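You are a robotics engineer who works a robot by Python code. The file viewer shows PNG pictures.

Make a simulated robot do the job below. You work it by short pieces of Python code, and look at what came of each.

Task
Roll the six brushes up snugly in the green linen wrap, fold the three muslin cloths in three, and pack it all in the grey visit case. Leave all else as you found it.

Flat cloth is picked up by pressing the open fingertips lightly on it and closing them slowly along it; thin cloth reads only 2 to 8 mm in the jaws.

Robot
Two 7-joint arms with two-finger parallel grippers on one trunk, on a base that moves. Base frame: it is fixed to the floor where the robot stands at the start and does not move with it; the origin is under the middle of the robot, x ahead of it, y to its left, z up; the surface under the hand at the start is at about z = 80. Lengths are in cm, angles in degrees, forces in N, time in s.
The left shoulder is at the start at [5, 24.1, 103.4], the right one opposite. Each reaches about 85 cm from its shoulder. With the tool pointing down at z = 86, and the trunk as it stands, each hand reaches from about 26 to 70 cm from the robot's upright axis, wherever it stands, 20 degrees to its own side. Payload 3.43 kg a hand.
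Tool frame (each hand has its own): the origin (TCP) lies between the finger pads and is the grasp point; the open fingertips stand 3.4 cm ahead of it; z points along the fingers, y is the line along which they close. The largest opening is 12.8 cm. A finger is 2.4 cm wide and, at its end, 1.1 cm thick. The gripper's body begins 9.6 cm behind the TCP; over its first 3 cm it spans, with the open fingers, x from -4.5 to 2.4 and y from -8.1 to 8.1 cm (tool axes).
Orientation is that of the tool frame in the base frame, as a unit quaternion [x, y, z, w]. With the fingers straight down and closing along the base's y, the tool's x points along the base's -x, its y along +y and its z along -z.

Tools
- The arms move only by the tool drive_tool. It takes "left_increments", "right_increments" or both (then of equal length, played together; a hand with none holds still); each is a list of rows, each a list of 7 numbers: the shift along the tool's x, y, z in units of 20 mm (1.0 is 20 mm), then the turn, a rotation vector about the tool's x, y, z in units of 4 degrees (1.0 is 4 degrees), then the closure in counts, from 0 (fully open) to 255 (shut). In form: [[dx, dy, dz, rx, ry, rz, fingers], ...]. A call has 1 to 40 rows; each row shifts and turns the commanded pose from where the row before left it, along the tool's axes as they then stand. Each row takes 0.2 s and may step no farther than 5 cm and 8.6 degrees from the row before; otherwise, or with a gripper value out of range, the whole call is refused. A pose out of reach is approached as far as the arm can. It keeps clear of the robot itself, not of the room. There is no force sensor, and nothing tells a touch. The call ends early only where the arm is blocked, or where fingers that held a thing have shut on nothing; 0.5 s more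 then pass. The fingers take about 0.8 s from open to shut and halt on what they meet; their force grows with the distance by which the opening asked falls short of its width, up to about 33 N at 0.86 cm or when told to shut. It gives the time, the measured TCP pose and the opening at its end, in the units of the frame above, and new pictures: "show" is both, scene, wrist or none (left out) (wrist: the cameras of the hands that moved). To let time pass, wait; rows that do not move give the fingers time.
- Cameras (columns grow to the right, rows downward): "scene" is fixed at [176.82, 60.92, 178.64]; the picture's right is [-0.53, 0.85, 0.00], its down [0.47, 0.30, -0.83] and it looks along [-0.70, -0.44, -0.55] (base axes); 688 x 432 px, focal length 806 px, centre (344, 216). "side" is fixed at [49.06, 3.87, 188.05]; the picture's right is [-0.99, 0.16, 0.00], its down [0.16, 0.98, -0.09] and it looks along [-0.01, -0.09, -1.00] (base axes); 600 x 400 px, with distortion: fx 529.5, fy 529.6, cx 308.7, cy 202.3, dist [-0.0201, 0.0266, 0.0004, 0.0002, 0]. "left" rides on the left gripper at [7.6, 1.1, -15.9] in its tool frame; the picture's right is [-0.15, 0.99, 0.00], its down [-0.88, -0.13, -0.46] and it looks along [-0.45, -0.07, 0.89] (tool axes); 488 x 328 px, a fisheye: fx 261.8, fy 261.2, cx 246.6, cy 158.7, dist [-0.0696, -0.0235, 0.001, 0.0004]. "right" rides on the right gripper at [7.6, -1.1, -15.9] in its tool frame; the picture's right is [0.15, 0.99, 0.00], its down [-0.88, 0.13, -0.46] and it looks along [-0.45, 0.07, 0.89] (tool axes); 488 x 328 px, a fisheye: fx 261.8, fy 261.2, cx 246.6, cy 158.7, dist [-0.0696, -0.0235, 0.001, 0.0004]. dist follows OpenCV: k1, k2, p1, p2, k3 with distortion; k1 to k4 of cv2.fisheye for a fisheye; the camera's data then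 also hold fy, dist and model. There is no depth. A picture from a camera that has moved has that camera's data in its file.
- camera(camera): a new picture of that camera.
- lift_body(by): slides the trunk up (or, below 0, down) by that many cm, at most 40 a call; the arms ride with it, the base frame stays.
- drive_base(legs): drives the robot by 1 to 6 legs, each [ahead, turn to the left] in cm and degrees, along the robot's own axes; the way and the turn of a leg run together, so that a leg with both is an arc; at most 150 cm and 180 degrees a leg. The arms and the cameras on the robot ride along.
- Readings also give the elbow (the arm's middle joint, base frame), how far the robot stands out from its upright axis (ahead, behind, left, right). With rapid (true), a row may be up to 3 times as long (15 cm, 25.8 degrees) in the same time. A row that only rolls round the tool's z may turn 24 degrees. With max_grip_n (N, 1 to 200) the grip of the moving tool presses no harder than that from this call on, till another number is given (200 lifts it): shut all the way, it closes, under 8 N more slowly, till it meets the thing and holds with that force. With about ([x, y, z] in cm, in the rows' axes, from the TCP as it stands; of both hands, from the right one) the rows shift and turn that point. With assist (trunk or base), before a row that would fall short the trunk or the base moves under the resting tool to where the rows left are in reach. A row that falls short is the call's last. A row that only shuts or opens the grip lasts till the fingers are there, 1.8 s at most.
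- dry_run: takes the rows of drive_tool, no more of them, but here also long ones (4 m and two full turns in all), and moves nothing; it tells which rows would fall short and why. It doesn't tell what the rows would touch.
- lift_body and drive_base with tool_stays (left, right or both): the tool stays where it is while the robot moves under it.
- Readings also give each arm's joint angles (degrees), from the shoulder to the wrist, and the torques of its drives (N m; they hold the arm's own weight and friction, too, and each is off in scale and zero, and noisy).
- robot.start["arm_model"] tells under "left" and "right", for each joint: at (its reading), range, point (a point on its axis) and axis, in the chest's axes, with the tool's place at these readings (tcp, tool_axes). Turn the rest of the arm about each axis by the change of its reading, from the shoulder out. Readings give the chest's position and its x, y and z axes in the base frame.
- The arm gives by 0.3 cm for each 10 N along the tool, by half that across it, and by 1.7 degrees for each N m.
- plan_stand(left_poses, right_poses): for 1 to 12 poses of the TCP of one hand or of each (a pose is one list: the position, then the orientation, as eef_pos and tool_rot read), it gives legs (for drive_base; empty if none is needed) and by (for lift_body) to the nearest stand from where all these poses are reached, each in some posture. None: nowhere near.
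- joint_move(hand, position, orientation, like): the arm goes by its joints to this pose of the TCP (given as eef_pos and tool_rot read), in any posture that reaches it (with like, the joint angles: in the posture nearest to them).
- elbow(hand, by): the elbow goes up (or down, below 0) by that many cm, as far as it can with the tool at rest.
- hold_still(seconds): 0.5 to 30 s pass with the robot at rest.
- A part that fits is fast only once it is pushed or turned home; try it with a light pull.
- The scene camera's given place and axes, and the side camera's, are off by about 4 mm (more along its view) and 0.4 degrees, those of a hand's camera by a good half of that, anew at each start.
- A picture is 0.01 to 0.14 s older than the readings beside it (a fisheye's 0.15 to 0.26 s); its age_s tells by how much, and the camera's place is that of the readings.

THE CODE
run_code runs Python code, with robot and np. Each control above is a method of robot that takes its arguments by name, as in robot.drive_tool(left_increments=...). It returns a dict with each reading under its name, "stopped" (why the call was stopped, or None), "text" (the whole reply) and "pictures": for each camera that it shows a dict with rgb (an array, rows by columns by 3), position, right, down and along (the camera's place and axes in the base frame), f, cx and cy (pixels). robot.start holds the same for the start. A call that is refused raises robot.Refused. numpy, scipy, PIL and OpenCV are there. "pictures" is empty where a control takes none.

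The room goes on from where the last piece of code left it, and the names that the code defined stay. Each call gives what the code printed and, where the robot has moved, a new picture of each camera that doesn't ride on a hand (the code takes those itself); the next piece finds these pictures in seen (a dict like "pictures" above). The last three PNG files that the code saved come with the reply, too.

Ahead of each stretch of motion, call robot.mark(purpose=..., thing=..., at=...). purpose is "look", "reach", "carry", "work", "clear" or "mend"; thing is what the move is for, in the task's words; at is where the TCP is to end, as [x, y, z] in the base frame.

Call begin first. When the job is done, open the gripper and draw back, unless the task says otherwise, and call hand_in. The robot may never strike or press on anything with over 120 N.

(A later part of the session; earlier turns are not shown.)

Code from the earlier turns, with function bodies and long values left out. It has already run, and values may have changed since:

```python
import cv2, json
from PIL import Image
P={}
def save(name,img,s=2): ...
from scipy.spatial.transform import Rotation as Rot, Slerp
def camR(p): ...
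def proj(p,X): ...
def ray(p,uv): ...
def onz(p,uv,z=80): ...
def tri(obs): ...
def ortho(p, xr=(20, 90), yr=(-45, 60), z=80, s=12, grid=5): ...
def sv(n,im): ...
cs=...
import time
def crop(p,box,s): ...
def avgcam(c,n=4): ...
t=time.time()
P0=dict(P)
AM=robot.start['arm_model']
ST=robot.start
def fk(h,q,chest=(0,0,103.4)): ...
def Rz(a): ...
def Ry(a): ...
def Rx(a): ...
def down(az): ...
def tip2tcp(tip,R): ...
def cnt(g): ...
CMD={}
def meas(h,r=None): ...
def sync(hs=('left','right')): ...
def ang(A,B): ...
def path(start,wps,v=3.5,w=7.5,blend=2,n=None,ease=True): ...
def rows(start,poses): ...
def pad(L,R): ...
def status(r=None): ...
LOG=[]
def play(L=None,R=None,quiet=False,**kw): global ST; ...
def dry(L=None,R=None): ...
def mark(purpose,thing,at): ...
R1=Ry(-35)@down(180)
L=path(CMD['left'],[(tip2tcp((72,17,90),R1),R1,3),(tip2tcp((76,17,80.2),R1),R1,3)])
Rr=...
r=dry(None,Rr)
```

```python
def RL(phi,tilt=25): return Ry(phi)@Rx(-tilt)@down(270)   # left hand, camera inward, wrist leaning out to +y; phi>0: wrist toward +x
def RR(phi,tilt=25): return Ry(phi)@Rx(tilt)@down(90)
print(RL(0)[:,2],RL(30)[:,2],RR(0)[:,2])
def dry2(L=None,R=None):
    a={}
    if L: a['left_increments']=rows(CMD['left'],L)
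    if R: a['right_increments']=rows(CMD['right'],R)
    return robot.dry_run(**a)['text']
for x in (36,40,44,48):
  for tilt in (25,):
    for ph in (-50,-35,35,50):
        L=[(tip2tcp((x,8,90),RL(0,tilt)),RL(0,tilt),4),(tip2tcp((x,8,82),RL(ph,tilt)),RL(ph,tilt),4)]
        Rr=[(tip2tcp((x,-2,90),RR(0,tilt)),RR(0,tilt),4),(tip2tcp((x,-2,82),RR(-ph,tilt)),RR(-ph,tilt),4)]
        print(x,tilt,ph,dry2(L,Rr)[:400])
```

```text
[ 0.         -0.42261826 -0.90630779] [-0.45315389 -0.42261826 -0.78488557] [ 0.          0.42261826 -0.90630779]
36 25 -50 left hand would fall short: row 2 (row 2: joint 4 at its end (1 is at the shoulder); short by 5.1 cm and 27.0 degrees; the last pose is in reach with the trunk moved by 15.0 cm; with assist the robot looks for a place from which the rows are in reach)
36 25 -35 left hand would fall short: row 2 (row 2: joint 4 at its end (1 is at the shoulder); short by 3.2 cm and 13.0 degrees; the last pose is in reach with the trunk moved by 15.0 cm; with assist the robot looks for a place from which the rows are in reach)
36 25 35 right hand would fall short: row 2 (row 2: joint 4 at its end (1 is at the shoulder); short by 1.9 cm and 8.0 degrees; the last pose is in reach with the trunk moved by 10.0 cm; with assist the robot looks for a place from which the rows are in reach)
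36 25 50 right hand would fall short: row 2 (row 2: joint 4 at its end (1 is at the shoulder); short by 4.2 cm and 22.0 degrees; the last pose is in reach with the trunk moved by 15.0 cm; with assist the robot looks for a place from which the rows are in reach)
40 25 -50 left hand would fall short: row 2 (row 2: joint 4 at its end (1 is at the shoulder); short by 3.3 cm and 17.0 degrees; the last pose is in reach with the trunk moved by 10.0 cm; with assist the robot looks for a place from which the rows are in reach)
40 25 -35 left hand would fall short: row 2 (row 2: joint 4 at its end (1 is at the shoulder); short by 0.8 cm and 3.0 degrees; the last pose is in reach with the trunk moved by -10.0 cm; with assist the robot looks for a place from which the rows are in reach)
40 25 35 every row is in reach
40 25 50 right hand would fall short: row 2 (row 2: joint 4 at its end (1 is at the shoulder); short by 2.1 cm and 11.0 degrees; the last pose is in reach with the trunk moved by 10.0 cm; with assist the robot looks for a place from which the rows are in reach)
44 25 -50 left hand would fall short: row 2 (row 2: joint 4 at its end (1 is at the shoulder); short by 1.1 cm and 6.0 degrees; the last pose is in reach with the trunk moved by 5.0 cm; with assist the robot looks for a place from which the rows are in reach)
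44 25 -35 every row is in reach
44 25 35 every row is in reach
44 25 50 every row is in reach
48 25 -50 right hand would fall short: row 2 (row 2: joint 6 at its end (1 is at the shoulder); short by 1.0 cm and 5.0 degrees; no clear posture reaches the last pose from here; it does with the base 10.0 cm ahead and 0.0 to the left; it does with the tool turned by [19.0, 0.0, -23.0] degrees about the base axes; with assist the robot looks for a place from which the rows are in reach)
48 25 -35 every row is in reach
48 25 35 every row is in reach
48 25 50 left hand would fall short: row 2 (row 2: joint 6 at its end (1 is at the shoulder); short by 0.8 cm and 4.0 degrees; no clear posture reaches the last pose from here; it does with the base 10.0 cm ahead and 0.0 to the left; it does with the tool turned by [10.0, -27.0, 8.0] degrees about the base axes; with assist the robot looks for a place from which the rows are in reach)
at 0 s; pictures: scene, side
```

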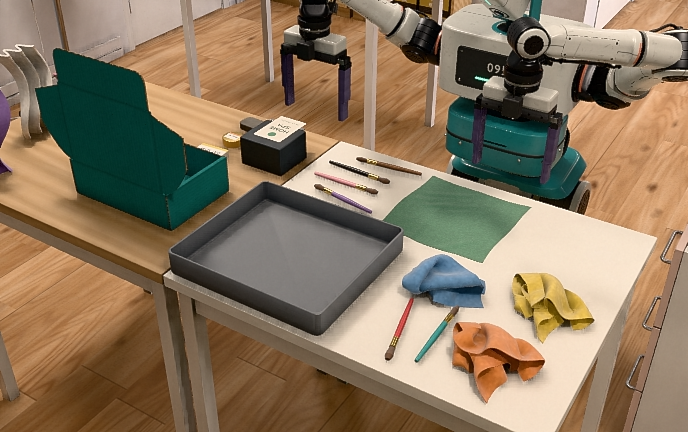

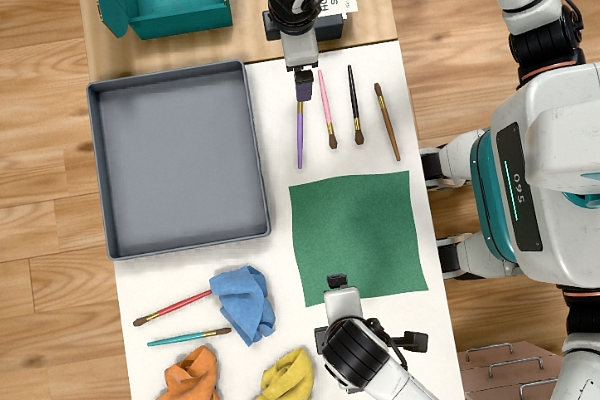

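```python
def T(tip,R,g=None,v=None):
    k=(tip2tcp(tip,R),R,g)
    return k+(v,) if v else k
RfarL=Rz(6)@Ry(-35)@down(0)
L=path(CMD['left'],[((56,19,100),down(275),11),T((72,13.5,90),RfarL,9.5)],w=8.2)
Rp=down(80.5)
Rr=path(CMD['right'],[T((47,-21.5,88),Rp,4.0)],w=6.5)
dry(L,Rr)
mark('reach','brushes',Rr[-1][0])
play(L,Rr)
def shots(cs=('left','right')):
    return {c:robot.camera(camera=c)['pictures'][c] for c in cs}
P1=shots()
save('c.png',np.vstack([P1['left']['rgb'],P1['right']['rgb']]),2)
```

```text
26 rows; every row is in reach
L pos [70.08 13.29 92.82] err [ 0.02 -0.01  0.03] rot err 0.2 gap 9.6 q [118.6, 12.2, -127.1, 64.3, -80.3, 55.6, 56.3] elb [32.5, 29.1, 116.9]
R pos [ 46.99 -21.45  91.48] err [-0.01  0.05  0.08] rot err 0.2 gap 4.09 q [131.2, 37.2, -126.1, 96.1, -58.7, 79.9, -34.8] elb [25.1, -41.5, 119.4]
t 5.7 stopped None chest [0.0, -0.0, 103.33]
wall 4 s, rows 26
at 6 s; pictures: scene, side, c.png
```

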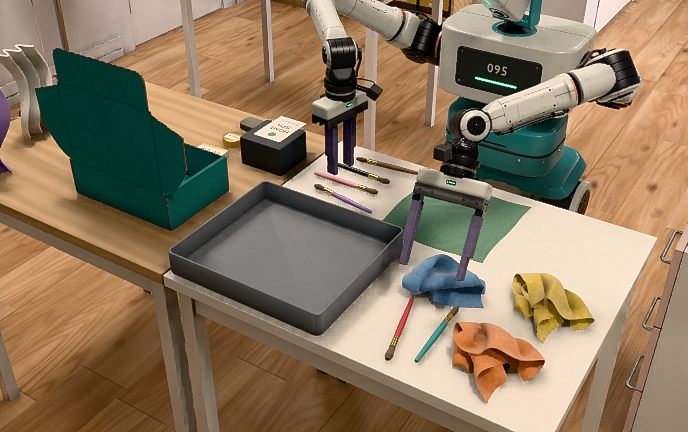

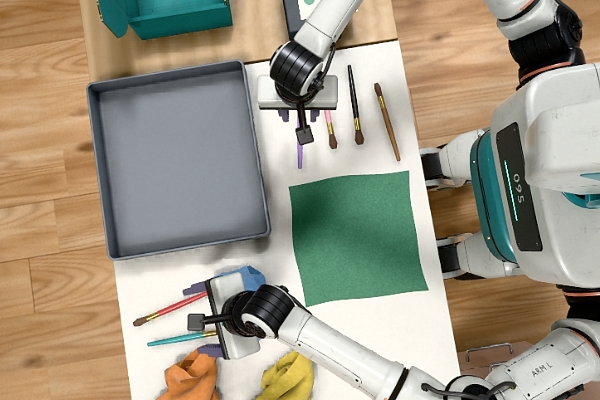

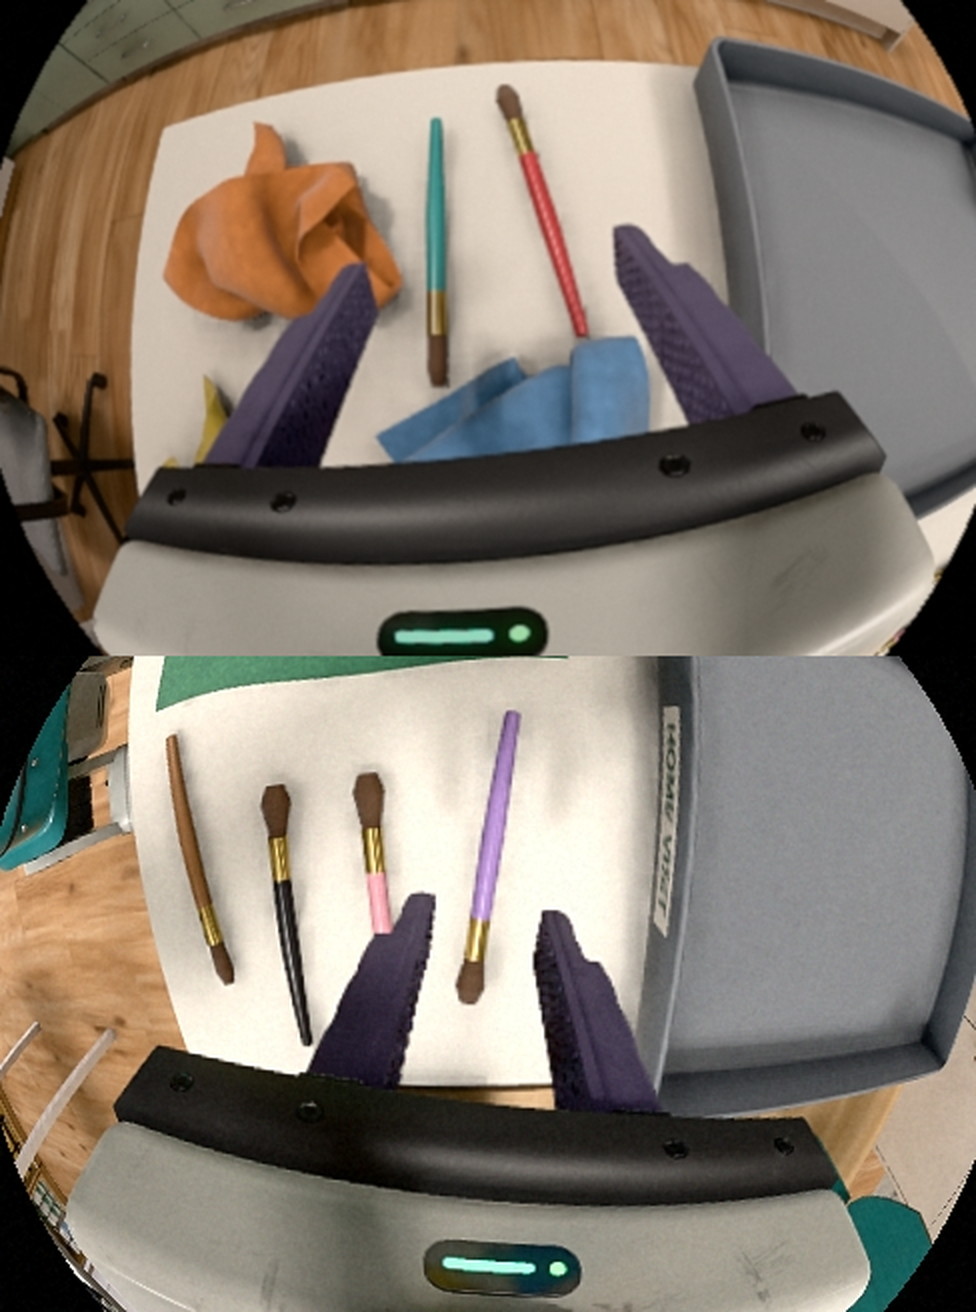

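```python
ST1=ST
P1={c:avgcam(c) for c in ('left','right','scene','side')}
def toolpt(h,X,r=None):
    p,R=meas(h,r); return np.asarray(X)@R.T+p
def overlay_fingers(p,h,r,box,s=6):
    im=crop(p,box,s).copy(); g=r[h+'_finger_gap']/2
    for sg in(1,-1):
        c=[(x,sg*y,z) for z in(3.4,0) for x,y in((1.2,g),(1.2,g+1.1),(-1.2,g+1.1),(-1.2,g))]
        uv=(proj(p,toolpt(h,c,r))-np.array(box[:2])+.5)*s-.5
        for a,b in[(0,1),(1,2),(2,3),(3,0),(0,4),(1,5),(3,7),(4,5),(4,7)]:
            cv2.line(im,tuple(uv[a].astype(int)),tuple(uv[b].astype(int)),(0,255,0),1,cv2.LINE_AA)
    return im
sv('a.png',np.vstack([overlay_fingers(P1['left'],'left',ST1,(150,95,360,175)),overlay_fingers(P1['right'],'right',ST1,(140,95,350,175))]))
sv('b.png',np.hstack([ortho(P1['right'],xr=(24,52),yr=(-37,-7),z=80.6,s=25),ortho(P0['right'],xr=(24,52),yr=(-37,-7),z=80.6,s=25)]))
sv('c.png',np.hstack([ortho(P1['left'],xr=(62,90),yr=(0,30),z=80.6,s=25),ortho(P0['side'],xr=(62,90),yr=(0,30),z=80.6,s=25)]))
```

```text
at 6 s; pictures: a.png, b.png, c.png
```

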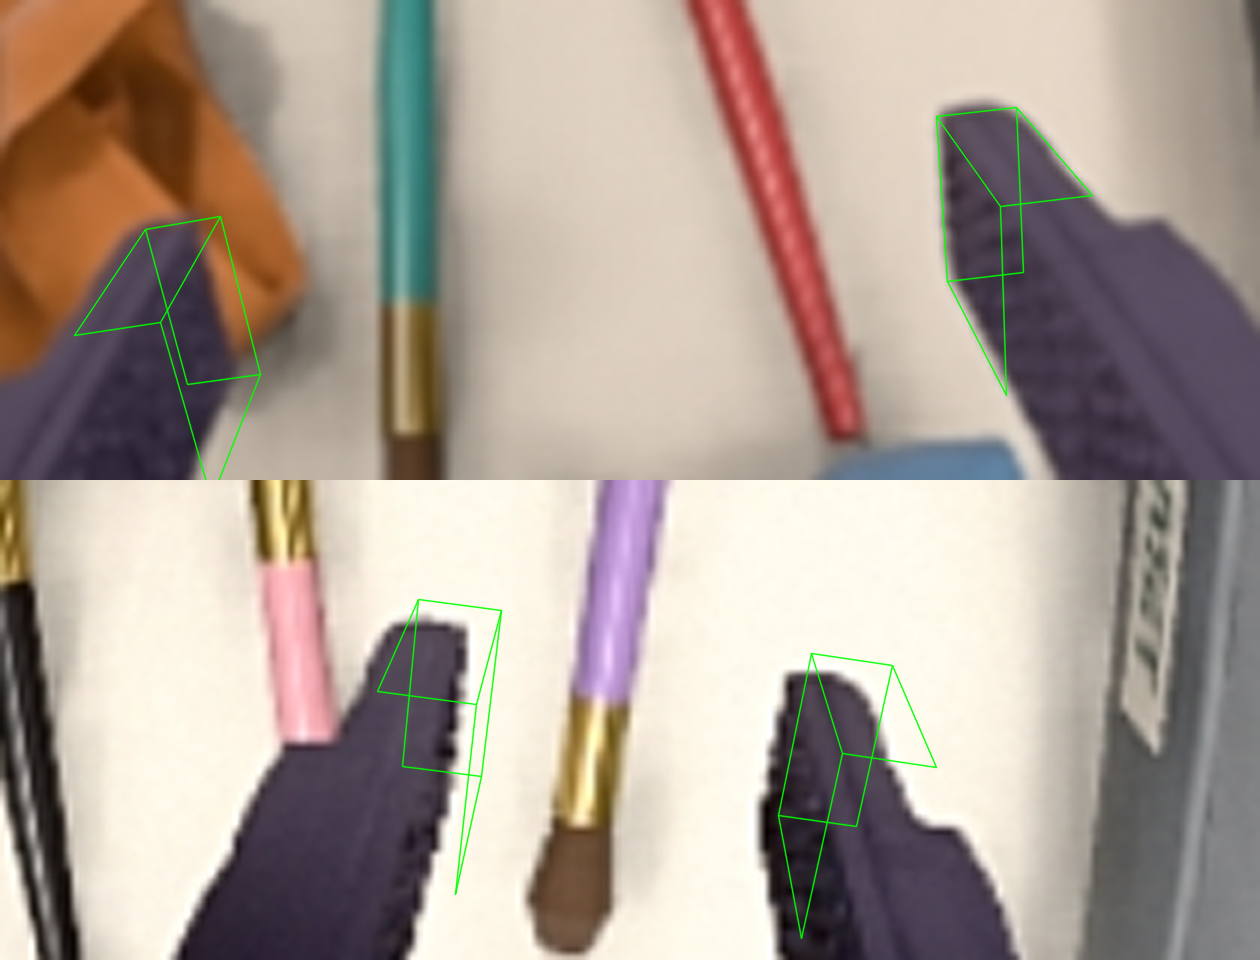

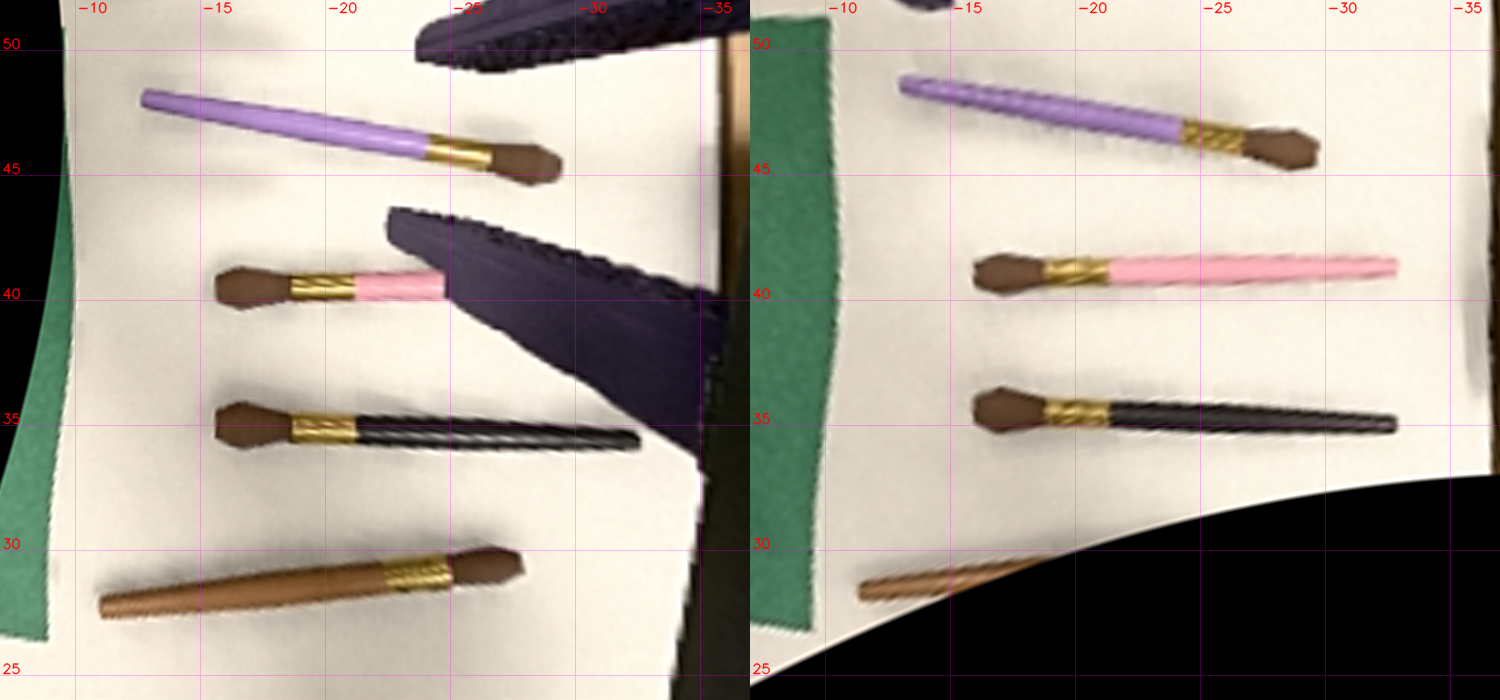

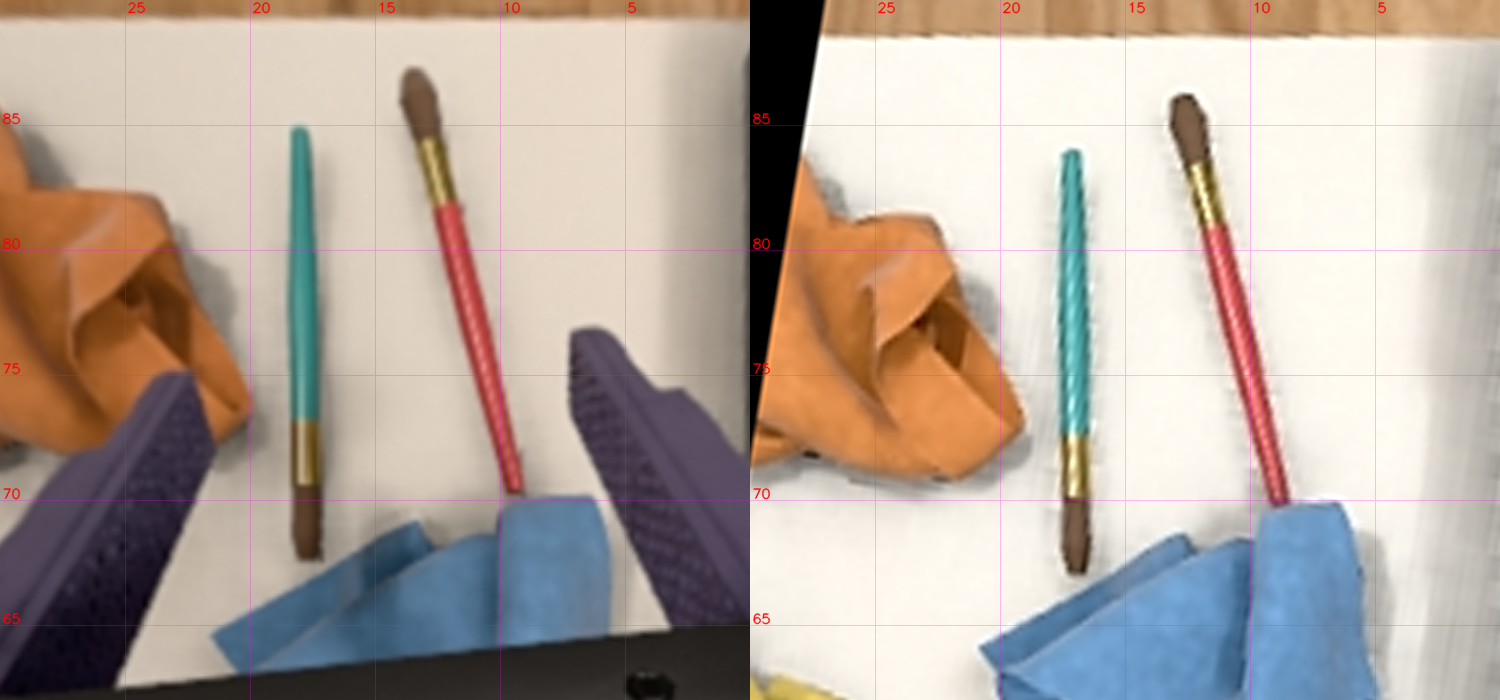

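```python
sv('a.png',np.hstack([ortho(P0['side'],xr=(24,52),yr=(-37,-7),z=80.6,s=25),ortho(P0['left'],xr=(24,52),yr=(-37,-7),z=80.6,s=25)]))
sv('b.png',np.hstack([ortho(P0['scene'],xr=(24,52),yr=(-37,-7),z=80.6,s=25),ortho(P0['scene'],xr=(62,90),yr=(0,30),z=80.6,s=25)]))
sv('c.png',np.vstack([np.hstack([ortho(P0[c],xr=(24,54),yr=(-12,18),z=80.2,s=22) for c in pr]) for pr in (('side','scene'),('left','right'))]))
```

```text
at 6 s; pictures: a.png, b.png, c.png
```

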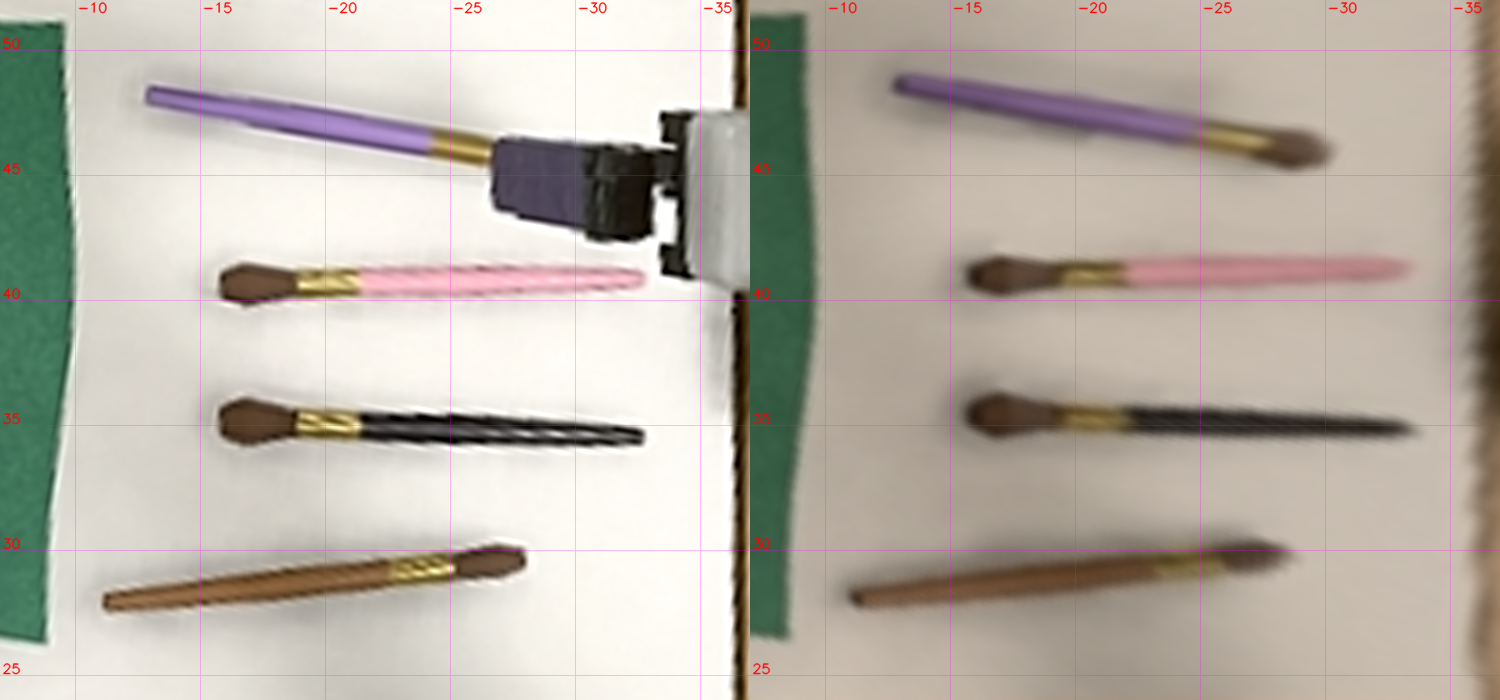

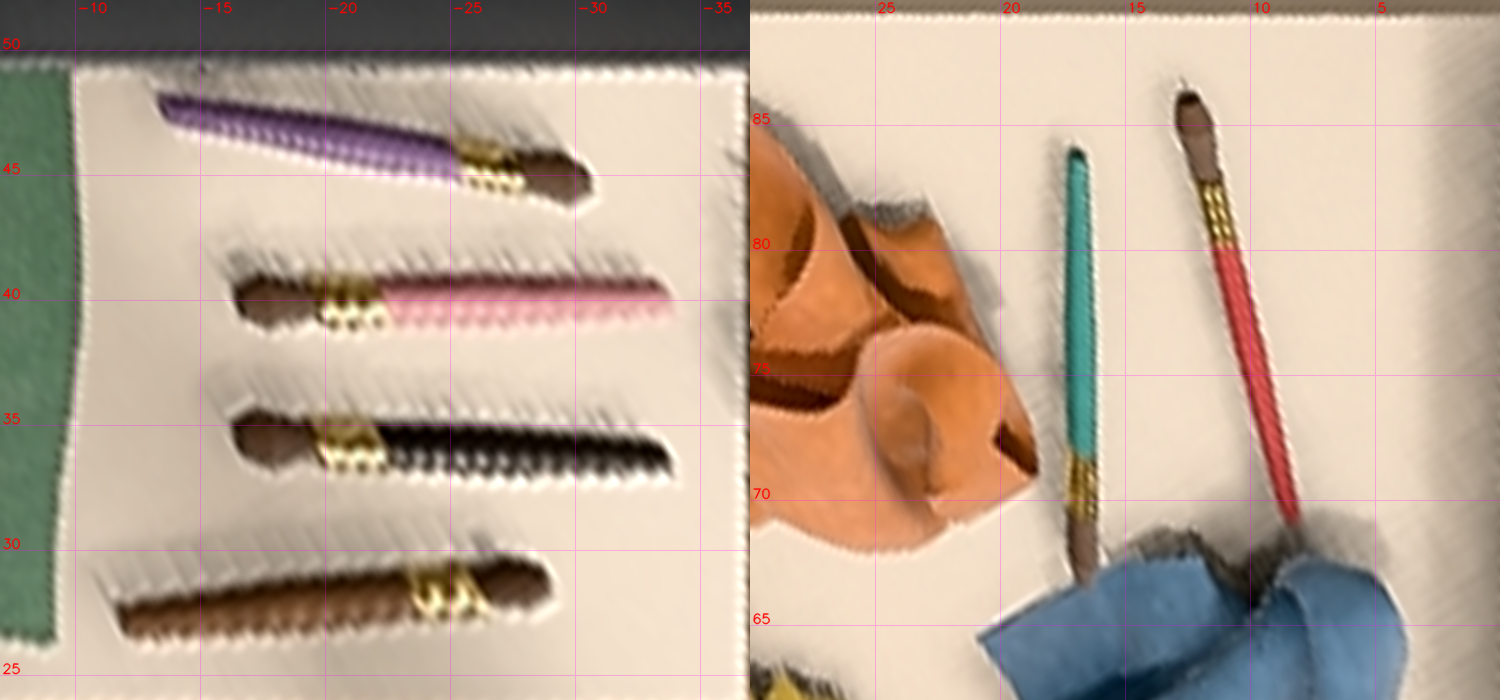

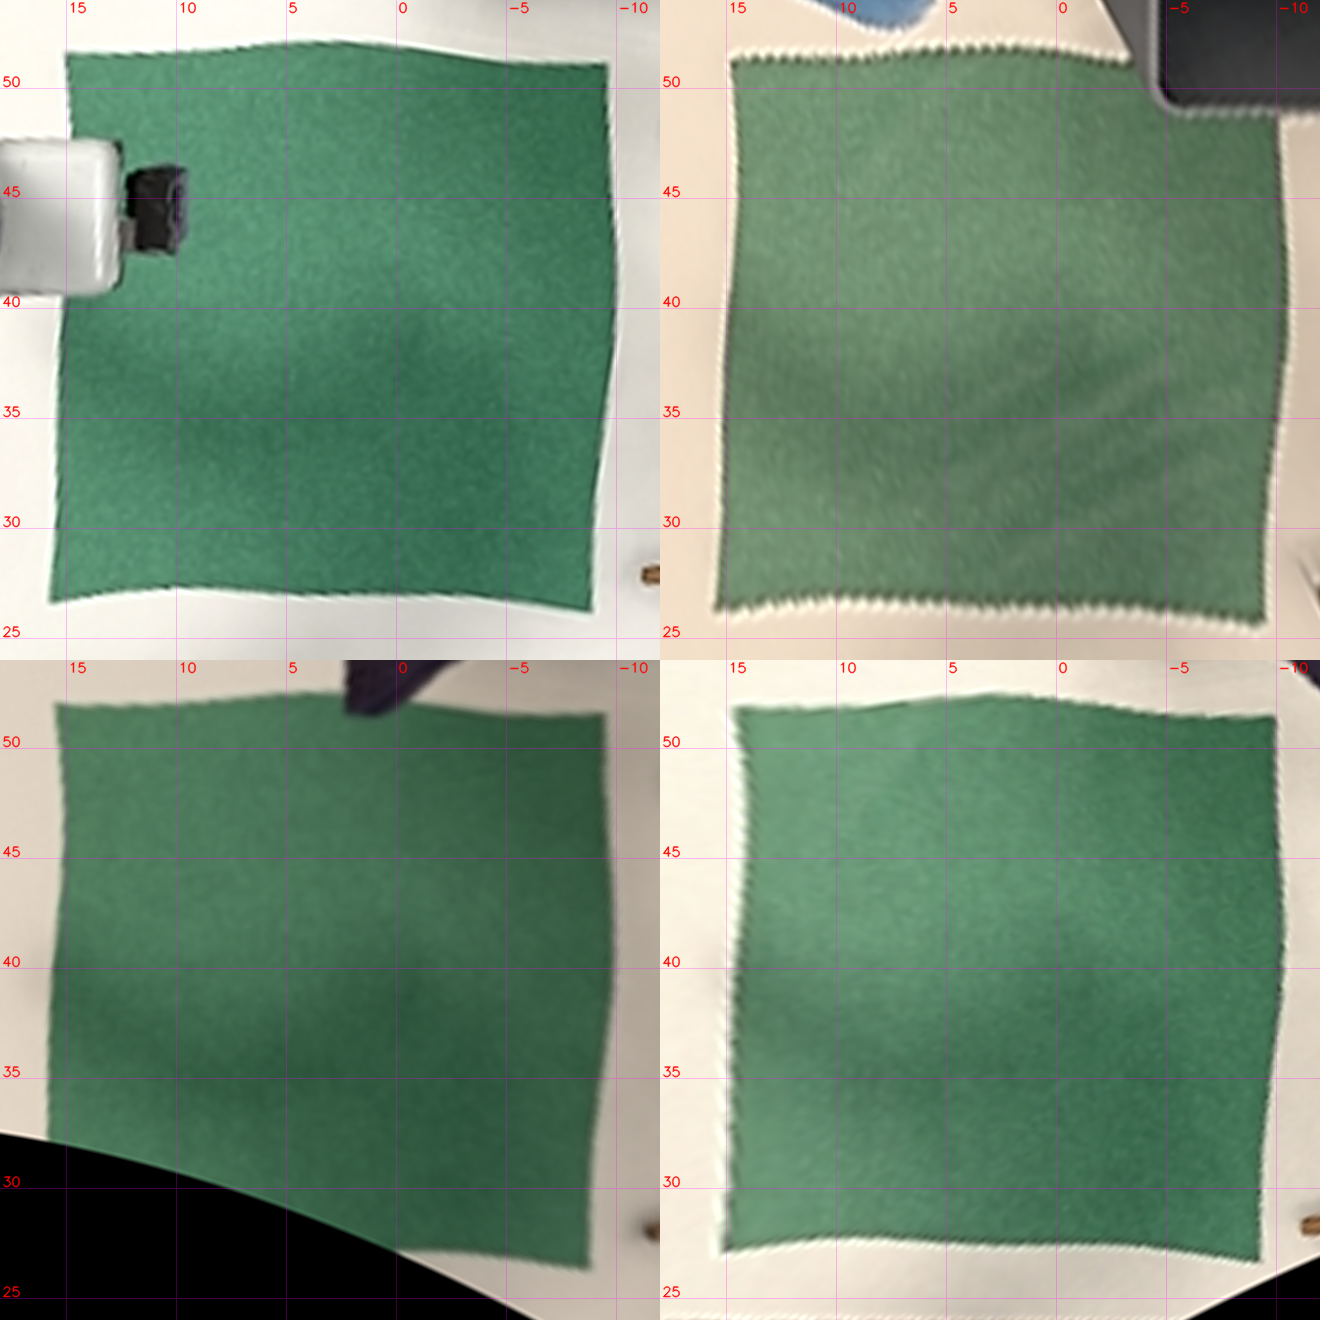

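```python
from scipy.optimize import least_squares
OBS=[]  # (camname, picture, pointname, uv)
def addo(cn,p,pts,xr,yr,z,s,off=(0,0)):
    for k,(u,v) in pts.items():
        X=[xr[1]-(v-off[1])/s,yr[1]-(u-off[0])/s,z]; OBS.append((cn,p,k,proj(p,X)))
nb=dict(xr=(24,52),yr=(-37,-7),z=80.6,s=25); fb=dict(xr=(62,90),yr=(0,30),z=80.6,s=25); wb=dict(xr=(24,54),yr=(-12,18),z=80.2,s=22)
addo('right',P1['right'],dict(pe=(142,98),ph=(562,168),kh=(216,288),bh=(216,426),be=(640,441),we=(101,608),wh=(523,564),A=(48,642)),**nb)
addo('right',P0['right'],dict(pe=(900,84),ph=(1319,154),kh=(974,274),ke=(1397,267),bh=(974,410),be=(1397,424),we=(859,591)),off=(750,0),**nb)
addo('side',P0['side'],dict(pe=(146,94),kh=(220,284),ke=(645,278),bh=(220,421),be=(644,437),we=(103,602),wh=(526,559)),**nb)
addo('left',P0['left'],dict(pe=(897,83),ph=(1325,151),kh=(972,275),ke=(1405,268),bh=(972,414),be=(1408,429),we=(855,598),wh=(1285,554)),off=(750,0),**nb)
addo('scene',P0['scene'],dict(pe=(163,108),ph=(590,181),kh=(237,302),ke=(668,298),bh=(237,438),be=(668,458),we=(120,622),wh=(550,582)),**nb)
addo('scene',P0['scene'],dict(te=(1077,155),rh=(1186,100),re=(1292,518)),off=(750,0),**fb)
addo('left',P1['left'],dict(te=(299,127),th=(308,560),rh=(413,69),re=(516,493)),**fb)
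addo('side',P0['side'],dict(te=(1072,150),th=(1077,573),rh=(1184,95)),off=(750,0),**fb)
addo('side',P0['side'],dict(C=(66,53),D=(609,63),B=(50,603),A=(592,613)),**wb)
addo('scene',P0['scene'],dict(C=(730,61),B=(714,612),A=(1267,627)),off=(660,0),**wb)
addo('left',P0['left'],dict(C=(54,703),D=(606,713),A=(591,1270)),off=(0,660),**wb)
addo('right',P0['right'],dict(C=(733,707),D=(1277,716),B=(721,1252),A=(1260,1263)),off=(660,660),**wb)
FIX=[]
def addf(h,p,r,box,pts,s=6):
    g=r[h+'_finger_gap']/2
    for (sx,sy),(u,v) in pts.items():
        FIX.append((h,p,toolpt(h,[sx*1.15,sy*g,3.35],r),(np.array([u,v])+.5)/s-.5+np.array(box[:2])))
addf('left',P1['left'],ST1,(150,95),{(1,-1):(194,219),(-1,-1):(236,368),(1,1):(937,110),(-1,1):(946,272)})
addf('right',P1['right'],ST1,(140,95),{(1,-1):(469,626-480),(1,1):(785,673-480),(-1,1):(757,815-480)})
names=sorted({o[2] for o in OBS}); cams=['scene','side','left','right']
def corr(p,c):
    q=dict(p); R=camR(p); q['position']=np.asarray(p['position'])+c[:3]@R
    R2=Rot.from_rotvec(np.radians(c[3:6])).as_matrix().T@R
    q['right'],q['down'],q['along']=R2; q['cx']=p['cx']+c[6]; q['cy']=p['cy']+c[6]; return q
X0=np.array([onz(*[(o[1],o[3]) for o in OBS if o[2]==n][0],80.4)[:2] for n in names])
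def unpack(x):
    C={c:np.r_[x[6*i:6*i+6],x[25]] for i,c in enumerate(cams)}; zt=x[24]
    X={n:np.r_[x[26+2*i:28+2*i],zt+(0.2 if len(n)==1 else .6)] for i,n in enumerate(names)}
    return C,zt,X
def res(x):
    C,zt,X=unpack(x); r=[]
    for cn,p,k,uv in OBS: r+=list((proj(corr(p,C[cn]),X[k])-uv)/.5)
    for cn,p,Xf,uv in FIX: r+=list((proj(corr(p,C[cn]),Xf)-uv)/1.2)
    for c in cams:
        s=1 if c in('scene','side') else .6
        r+=list(C[c][:3]/(np.array([.3,.3,.6])*s))+list(C[c][3:6]/(.3*s))
    r+=[(zt-80)/.5,x[25]/.5]
    return np.array(r)
sol=least_squares(res,np.r_[np.zeros(24),80,0,X0.ravel()],loss='soft_l1')
CAL,zt,XB=unpack(sol.x)
print('table',zt,np.sqrt(np.linalg.inv(sol.jac.T@sol.jac)[24,24]),'rms',np.sqrt(np.mean(res(sol.x)**2)))
for c in cams: print(c,CAL[c].round(2))
for n in names: print(n,XB[n].round(2))
```

```text
table 80.13598321569258 0.15435822781354075 rms 0.6046562376035756
scene [-0.34  0.38 -0.58 -0.08  0.26 -0.02  0.04]
side [-0.03  0.1  -1.06 -0.22 -0.1   0.11  0.04]
left [ 0.17  0.08  0.24  0.06 -0.12  0.42  0.04]
right [ 0.27 -0.06 -0.46 -0.06  0.19  0.44  0.04]
A [26.31 -8.45 80.34]
B [26.82 16.45 80.34]
C [52.02 15.68 80.34]
D [51.43 -9.28 80.34]
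be [ 34.67 -32.43  80.74]
bh [ 35.34 -15.36  80.74]
ke [ 41.04 -32.46  80.74]
kh [ 40.86 -15.38  80.74]
pe [ 48.53 -12.44  80.74]
ph [ 45.63 -29.37  80.74]
re [70.19  9.3  80.74]
rh [86.91 13.28 80.74]
te [84.69 17.77 80.74]
th [67.61 17.55 80.74]
we [ 28.06 -10.67  80.74]
wh [ 29.73 -27.68  80.74]
at 6 s; pictures: none, as the robot has not moved
```

```python
def cam(c,n=2):
    p=avgcam(c,n); return corr(p,CAL[c])
def brush(a,b):
    c=(XB[a]+XB[b])/2; d=XB[a]-XB[b]
    if d[1]<0: d=-d
    return c,np.degrees(np.arctan2(d[1],d[0]))
def grip(L=None,R=None,n=1,**kw):
    a=[(CMD['left'][0],CMD['left'][1],L)]*n if L is not None else None
    b=[(CMD['right'][0],CMD['right'][1],R)]*n if R is not None else None
    return play(a,b,**kw)
c,az=brush('pe','ph'); print(c,az)
Rr=path(CMD['right'],[T((c[0],c[1],82.5),down(az),3.0),T((c[0],c[1],80.35),down(az),3.0,1.5)])
mark('reach','purple brush',Rr[-1][0])
play(None,Rr)
grip(R=0,max_grip_n=10)
print(LOG[-1])
```

```text
[ 47.08010126 -20.90562495  80.73598322] 80.25219774655098
L pos [70.08 13.31 92.84] err [0.02 0.01 0.05] rot err 0.3 gap 9.6 q [118.6, 12.3, -127.1, 64.4, -80.4, 55.5, 56.3] elb [32.5, 29.2, 117.0]
R pos [ 47.03 -20.92  83.74] err [-0.05 -0.01 -0.01] rot err 0.3 gap 3.11 q [121.4, 38.4, -125.5, 100.0, -67.7, 72.3, -30.0] elb [27.2, -42.1, 115.6]
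t 7.1 stopped None chest [0.0, -0.0, 103.43]
wall 1 s, rows 5
L pos [70.08 13.31 92.84] err [0.02 0.01 0.05] rot err 0.3 gap 9.6 q [118.6, 12.3, -127.1, 64.4, -80.4, 55.5, 56.3] elb [32.5, 29.2, 117.0]
R pos [ 47.09 -20.9   83.81] err [0.01 0.01 0.06] rot err 0.2 gap 1.18 q [121.4, 38.3, -125.4, 99.8, -67.6, 72.4, -30.0] elb [27.2, -42.1, 115.6]
t 9.2 stopped None chest [0.0, -0.0, 103.43]
wall 1 s, rows 1
time_s: 9.2
left_eef_pos: [70.08, 13.31, 92.84]
left_tool_rot: [0.953, 0.048, 0.3, -0.017]
left_finger_gap: 9.6
left_joint angles: [118.6, 12.3, -127.1, 64.4, -80.4, 55.5, 56.3]
left_joint torques: [17.09, 1.35, 4.85, -3.87, -0.47, -0.26, -0.1]
left_elbow: [32.5, 29.2, 117.0]
right_eef_pos: [47.09, -20.9, 83.81]
right_tool_rot: [0.764, 0.645, 0.002, 0.0]
right_finger_gap: 1.18
right_joint angles: [121.4, 38.3, -125.4, 99.8, -67.6, 72.4, -30.0]
right_joint torques: [13.33, -1.05, 6.03, -2.4, 0.01, 0.08, -0.02]
right_elbow: [27.2, -42.1, 115.6]
right joints allow a turn about the tool's z of: [210.0, -140.0]
trunk travel left (down, up): [-20.5, 19.6]
robot x, y, heading: [-0.2, -0.03, 0.1]
stands out: [74.0, 28.0, 37.0, 49.0]
chest position: [0.0, -0.0, 103.43]
chest axes: [[1.0, 0.0, 0.0], [0.0, 1.0, 0.0], [0.0, 0.0, 1.0]]
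at 9 s; pictures: scene, side
```

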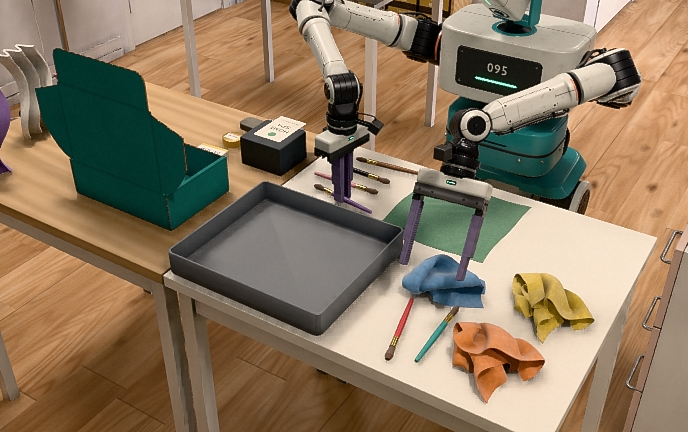

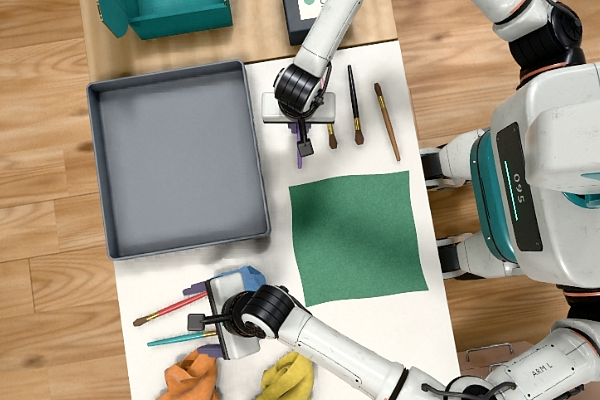

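```python
AZ=88.8; YC=3.6
def tipnow(h): 
    p,R,g=CMD[h]; return p+3.4*R[:,2]
t=tipnow('right')
Rr=path(CMD['right'],[T(t+[0,0.5,4],CMD['right'][1]),T((38.4,YC,84.5),down(AZ)),T((38.4,YC,80.75),down(AZ),None,1.5)])
dry(None,Rr)
mark('carry','purple brush',Rr[-1][0])
play(None,Rr)
p=cam('right'); save('a.png',p['rgb'],2.5)
```

```text
13 rows; every row is in reach
L pos [70.06 13.33 92.83] err [-0.    0.03  0.04] rot err 0.3 gap 9.6 q [118.6, 12.3, -127.1, 64.5, -80.4, 55.5, 56.3] elb [32.5, 29.2, 117.0]
R pos [38.36  3.62 84.18] err [-0.04  0.02  0.03] rot err 0.2 gap 1.15 q [120.4, 3.0, -114.1, 96.6, -59.9, 67.2, -7.9] elb [32.2, -23.9, 118.4]
t 12.3 stopped None chest [0.0, -0.0, 103.38]
wall 4 s, rows 13
at 12 s; pictures: scene, side, a.png
```

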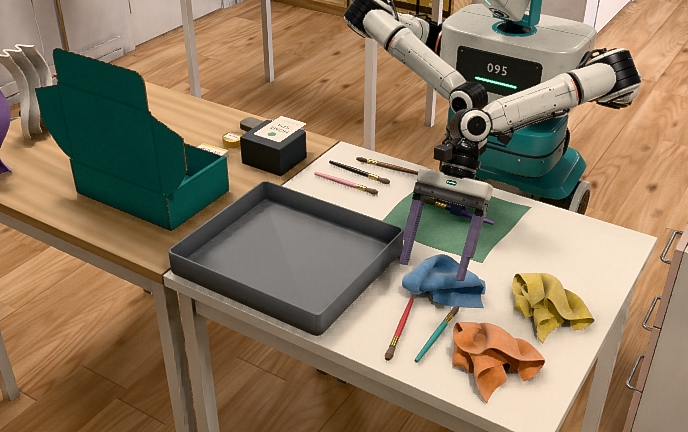

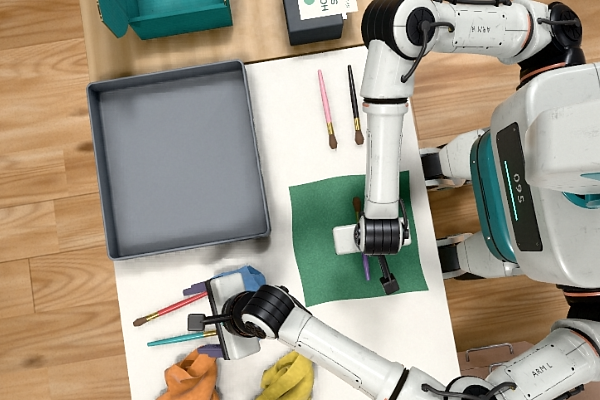

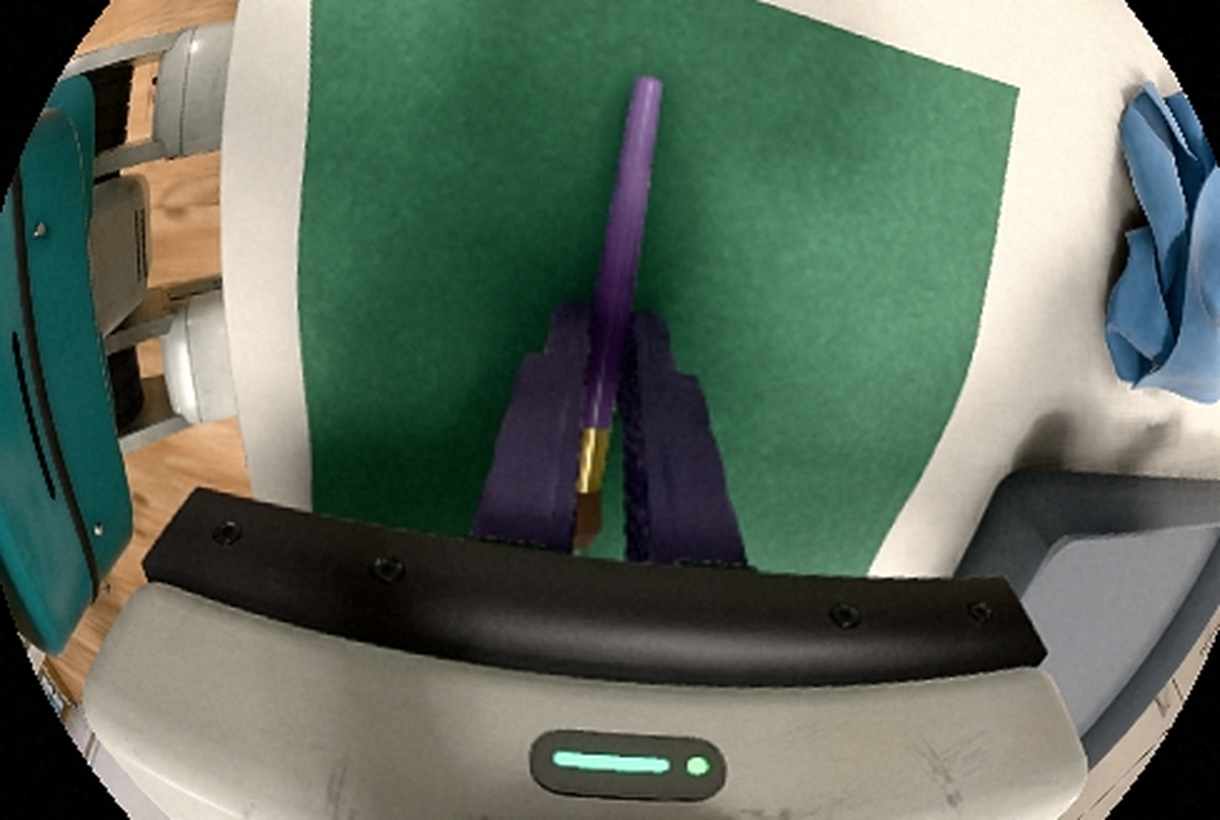

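```python
t=tipnow('right')
mark('clear','purple brush',CMD['right'][0]+[0,0,3])
grip(R=1.7,quiet=True); print(ST['right_finger_gap'])
c,az=brush('we','wh'); print(c,az)
Rr=path(CMD['right'],[T(t+[0,0,3.5],CMD['right'][1],1.7),T((c[0],c[1],84),down(az),3.0),T((c[0],c[1],80.35),down(az),3.0,1.5)])
dry(None,Rr)
mark('reach','brown brush',Rr[-1][0])
play(None,Rr)
p=cam('right'); save('a.png',p['rgb'],2.5)
```

```text
1.66
[ 28.89974489 -19.17816312  80.73598322] 95.6060249284909
13 rows; every row is in reach
L pos [70.06 13.32 92.81] err [-0.    0.02  0.02] rot err 0.3 gap 9.6 q [118.6, 12.3, -127.1, 64.5, -80.4, 55.5, 56.4] elb [32.5, 29.2, 117.0]
R pos [ 28.91 -19.16  83.8 ] err [0.01 0.02 0.05] rot err 0.1 gap 3.07 q [132.5, 49.6, -125.3, 139.7, -72.7, 70.2, -17.0] elb [21.5, -46.7, 117.0]
t 15.9 stopped None chest [0.0, -0.0, 103.45]
wall 2 s, rows 13
at 16 s; pictures: scene, side, a.png
```

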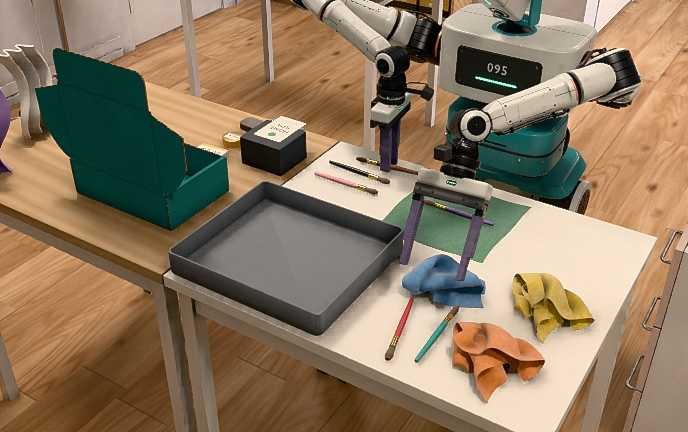

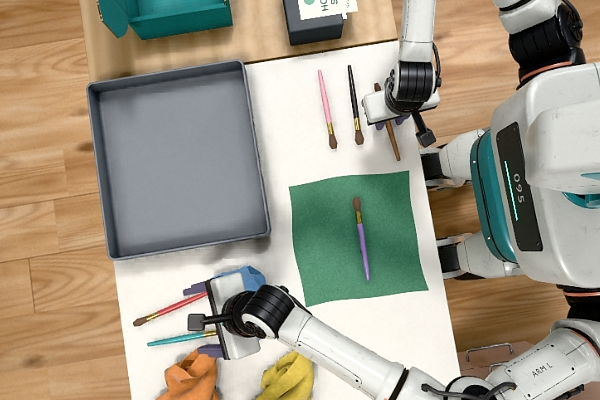

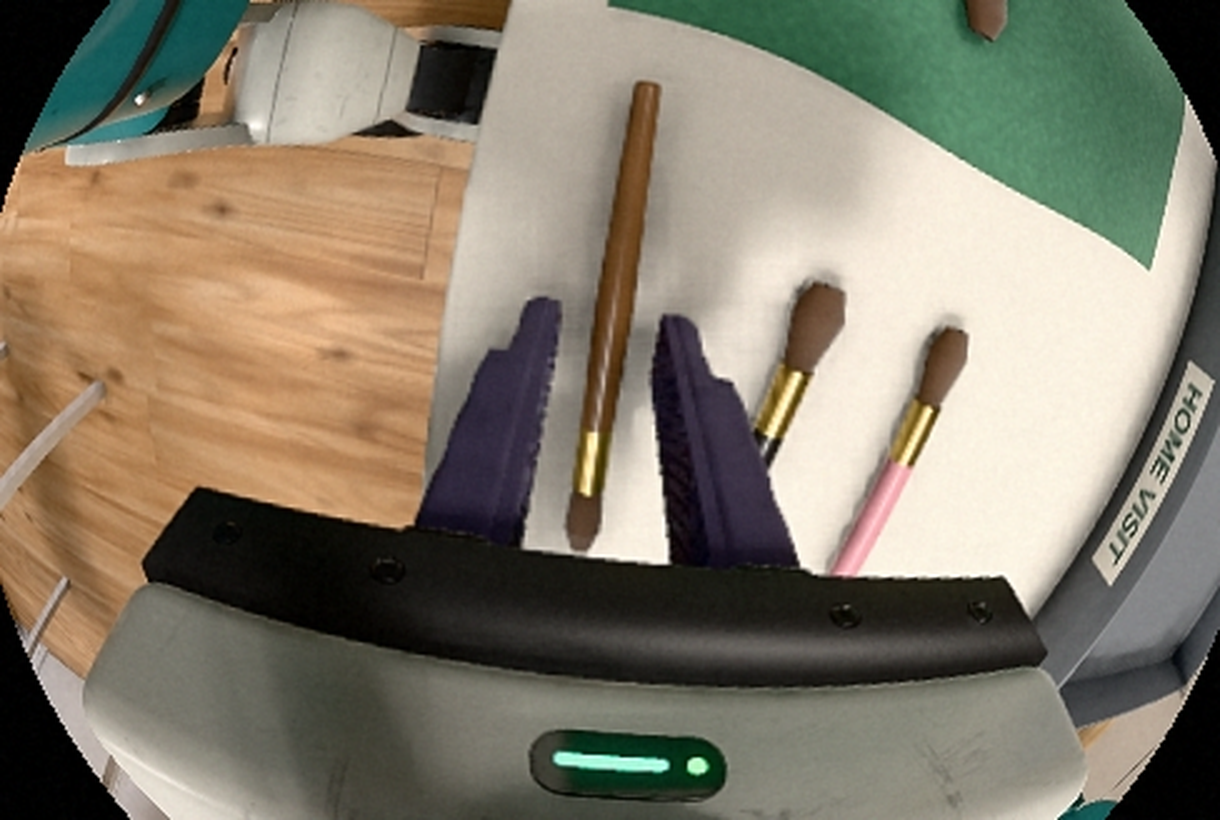

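```python
s0=cam('side')
sv('b.png',ortho(s0,xr=(24,54),yr=(-12,18),z=80.9,s=25))
mark('reach','brown brush',CMD['right'][0])
grip(R=0,max_grip_n=10,quiet=True); print(ST['right_finger_gap'])
t=tipnow('right')
Rr=path(CMD['right'],[T(t+[0,0.5,3.5],CMD['right'][1]),T((35.75,YC,84),down(AZ)),T((35.78,YC,82.2),down(AZ),None,1.5)])
mark('carry','brown brush',tip2tcp((35.8,YC,80.75),down(AZ)))
play(None,Rr)
p=cam('right'); save('a.png',p['rgb'],2.5)
sv('c.png',ortho(p,xr=(28,46),yr=(-8,16),z=80.9,s=40,grid=1))
```

```text
1.18
L pos [70.06 13.32 92.81] err [-0.    0.02  0.02] rot err 0.3 gap 9.6 q [118.6, 12.3, -127.1, 64.5, -80.4, 55.5, 56.4] elb [32.5, 29.2, 117.0]
R pos [35.75  3.61 85.67] err [-0.03  0.01  0.07] rot err 0.1 gap 1.18 q [123.5, 3.4, -112.4, 101.2, -58.4, 67.2, -4.3] elb [31.3, -24.1, 120.0]
t 20.1 stopped None chest [0.0, -0.0, 103.47]
wall 2 s, rows 11
at 20 s; pictures: scene, side, b.png, a.png, c.png
```

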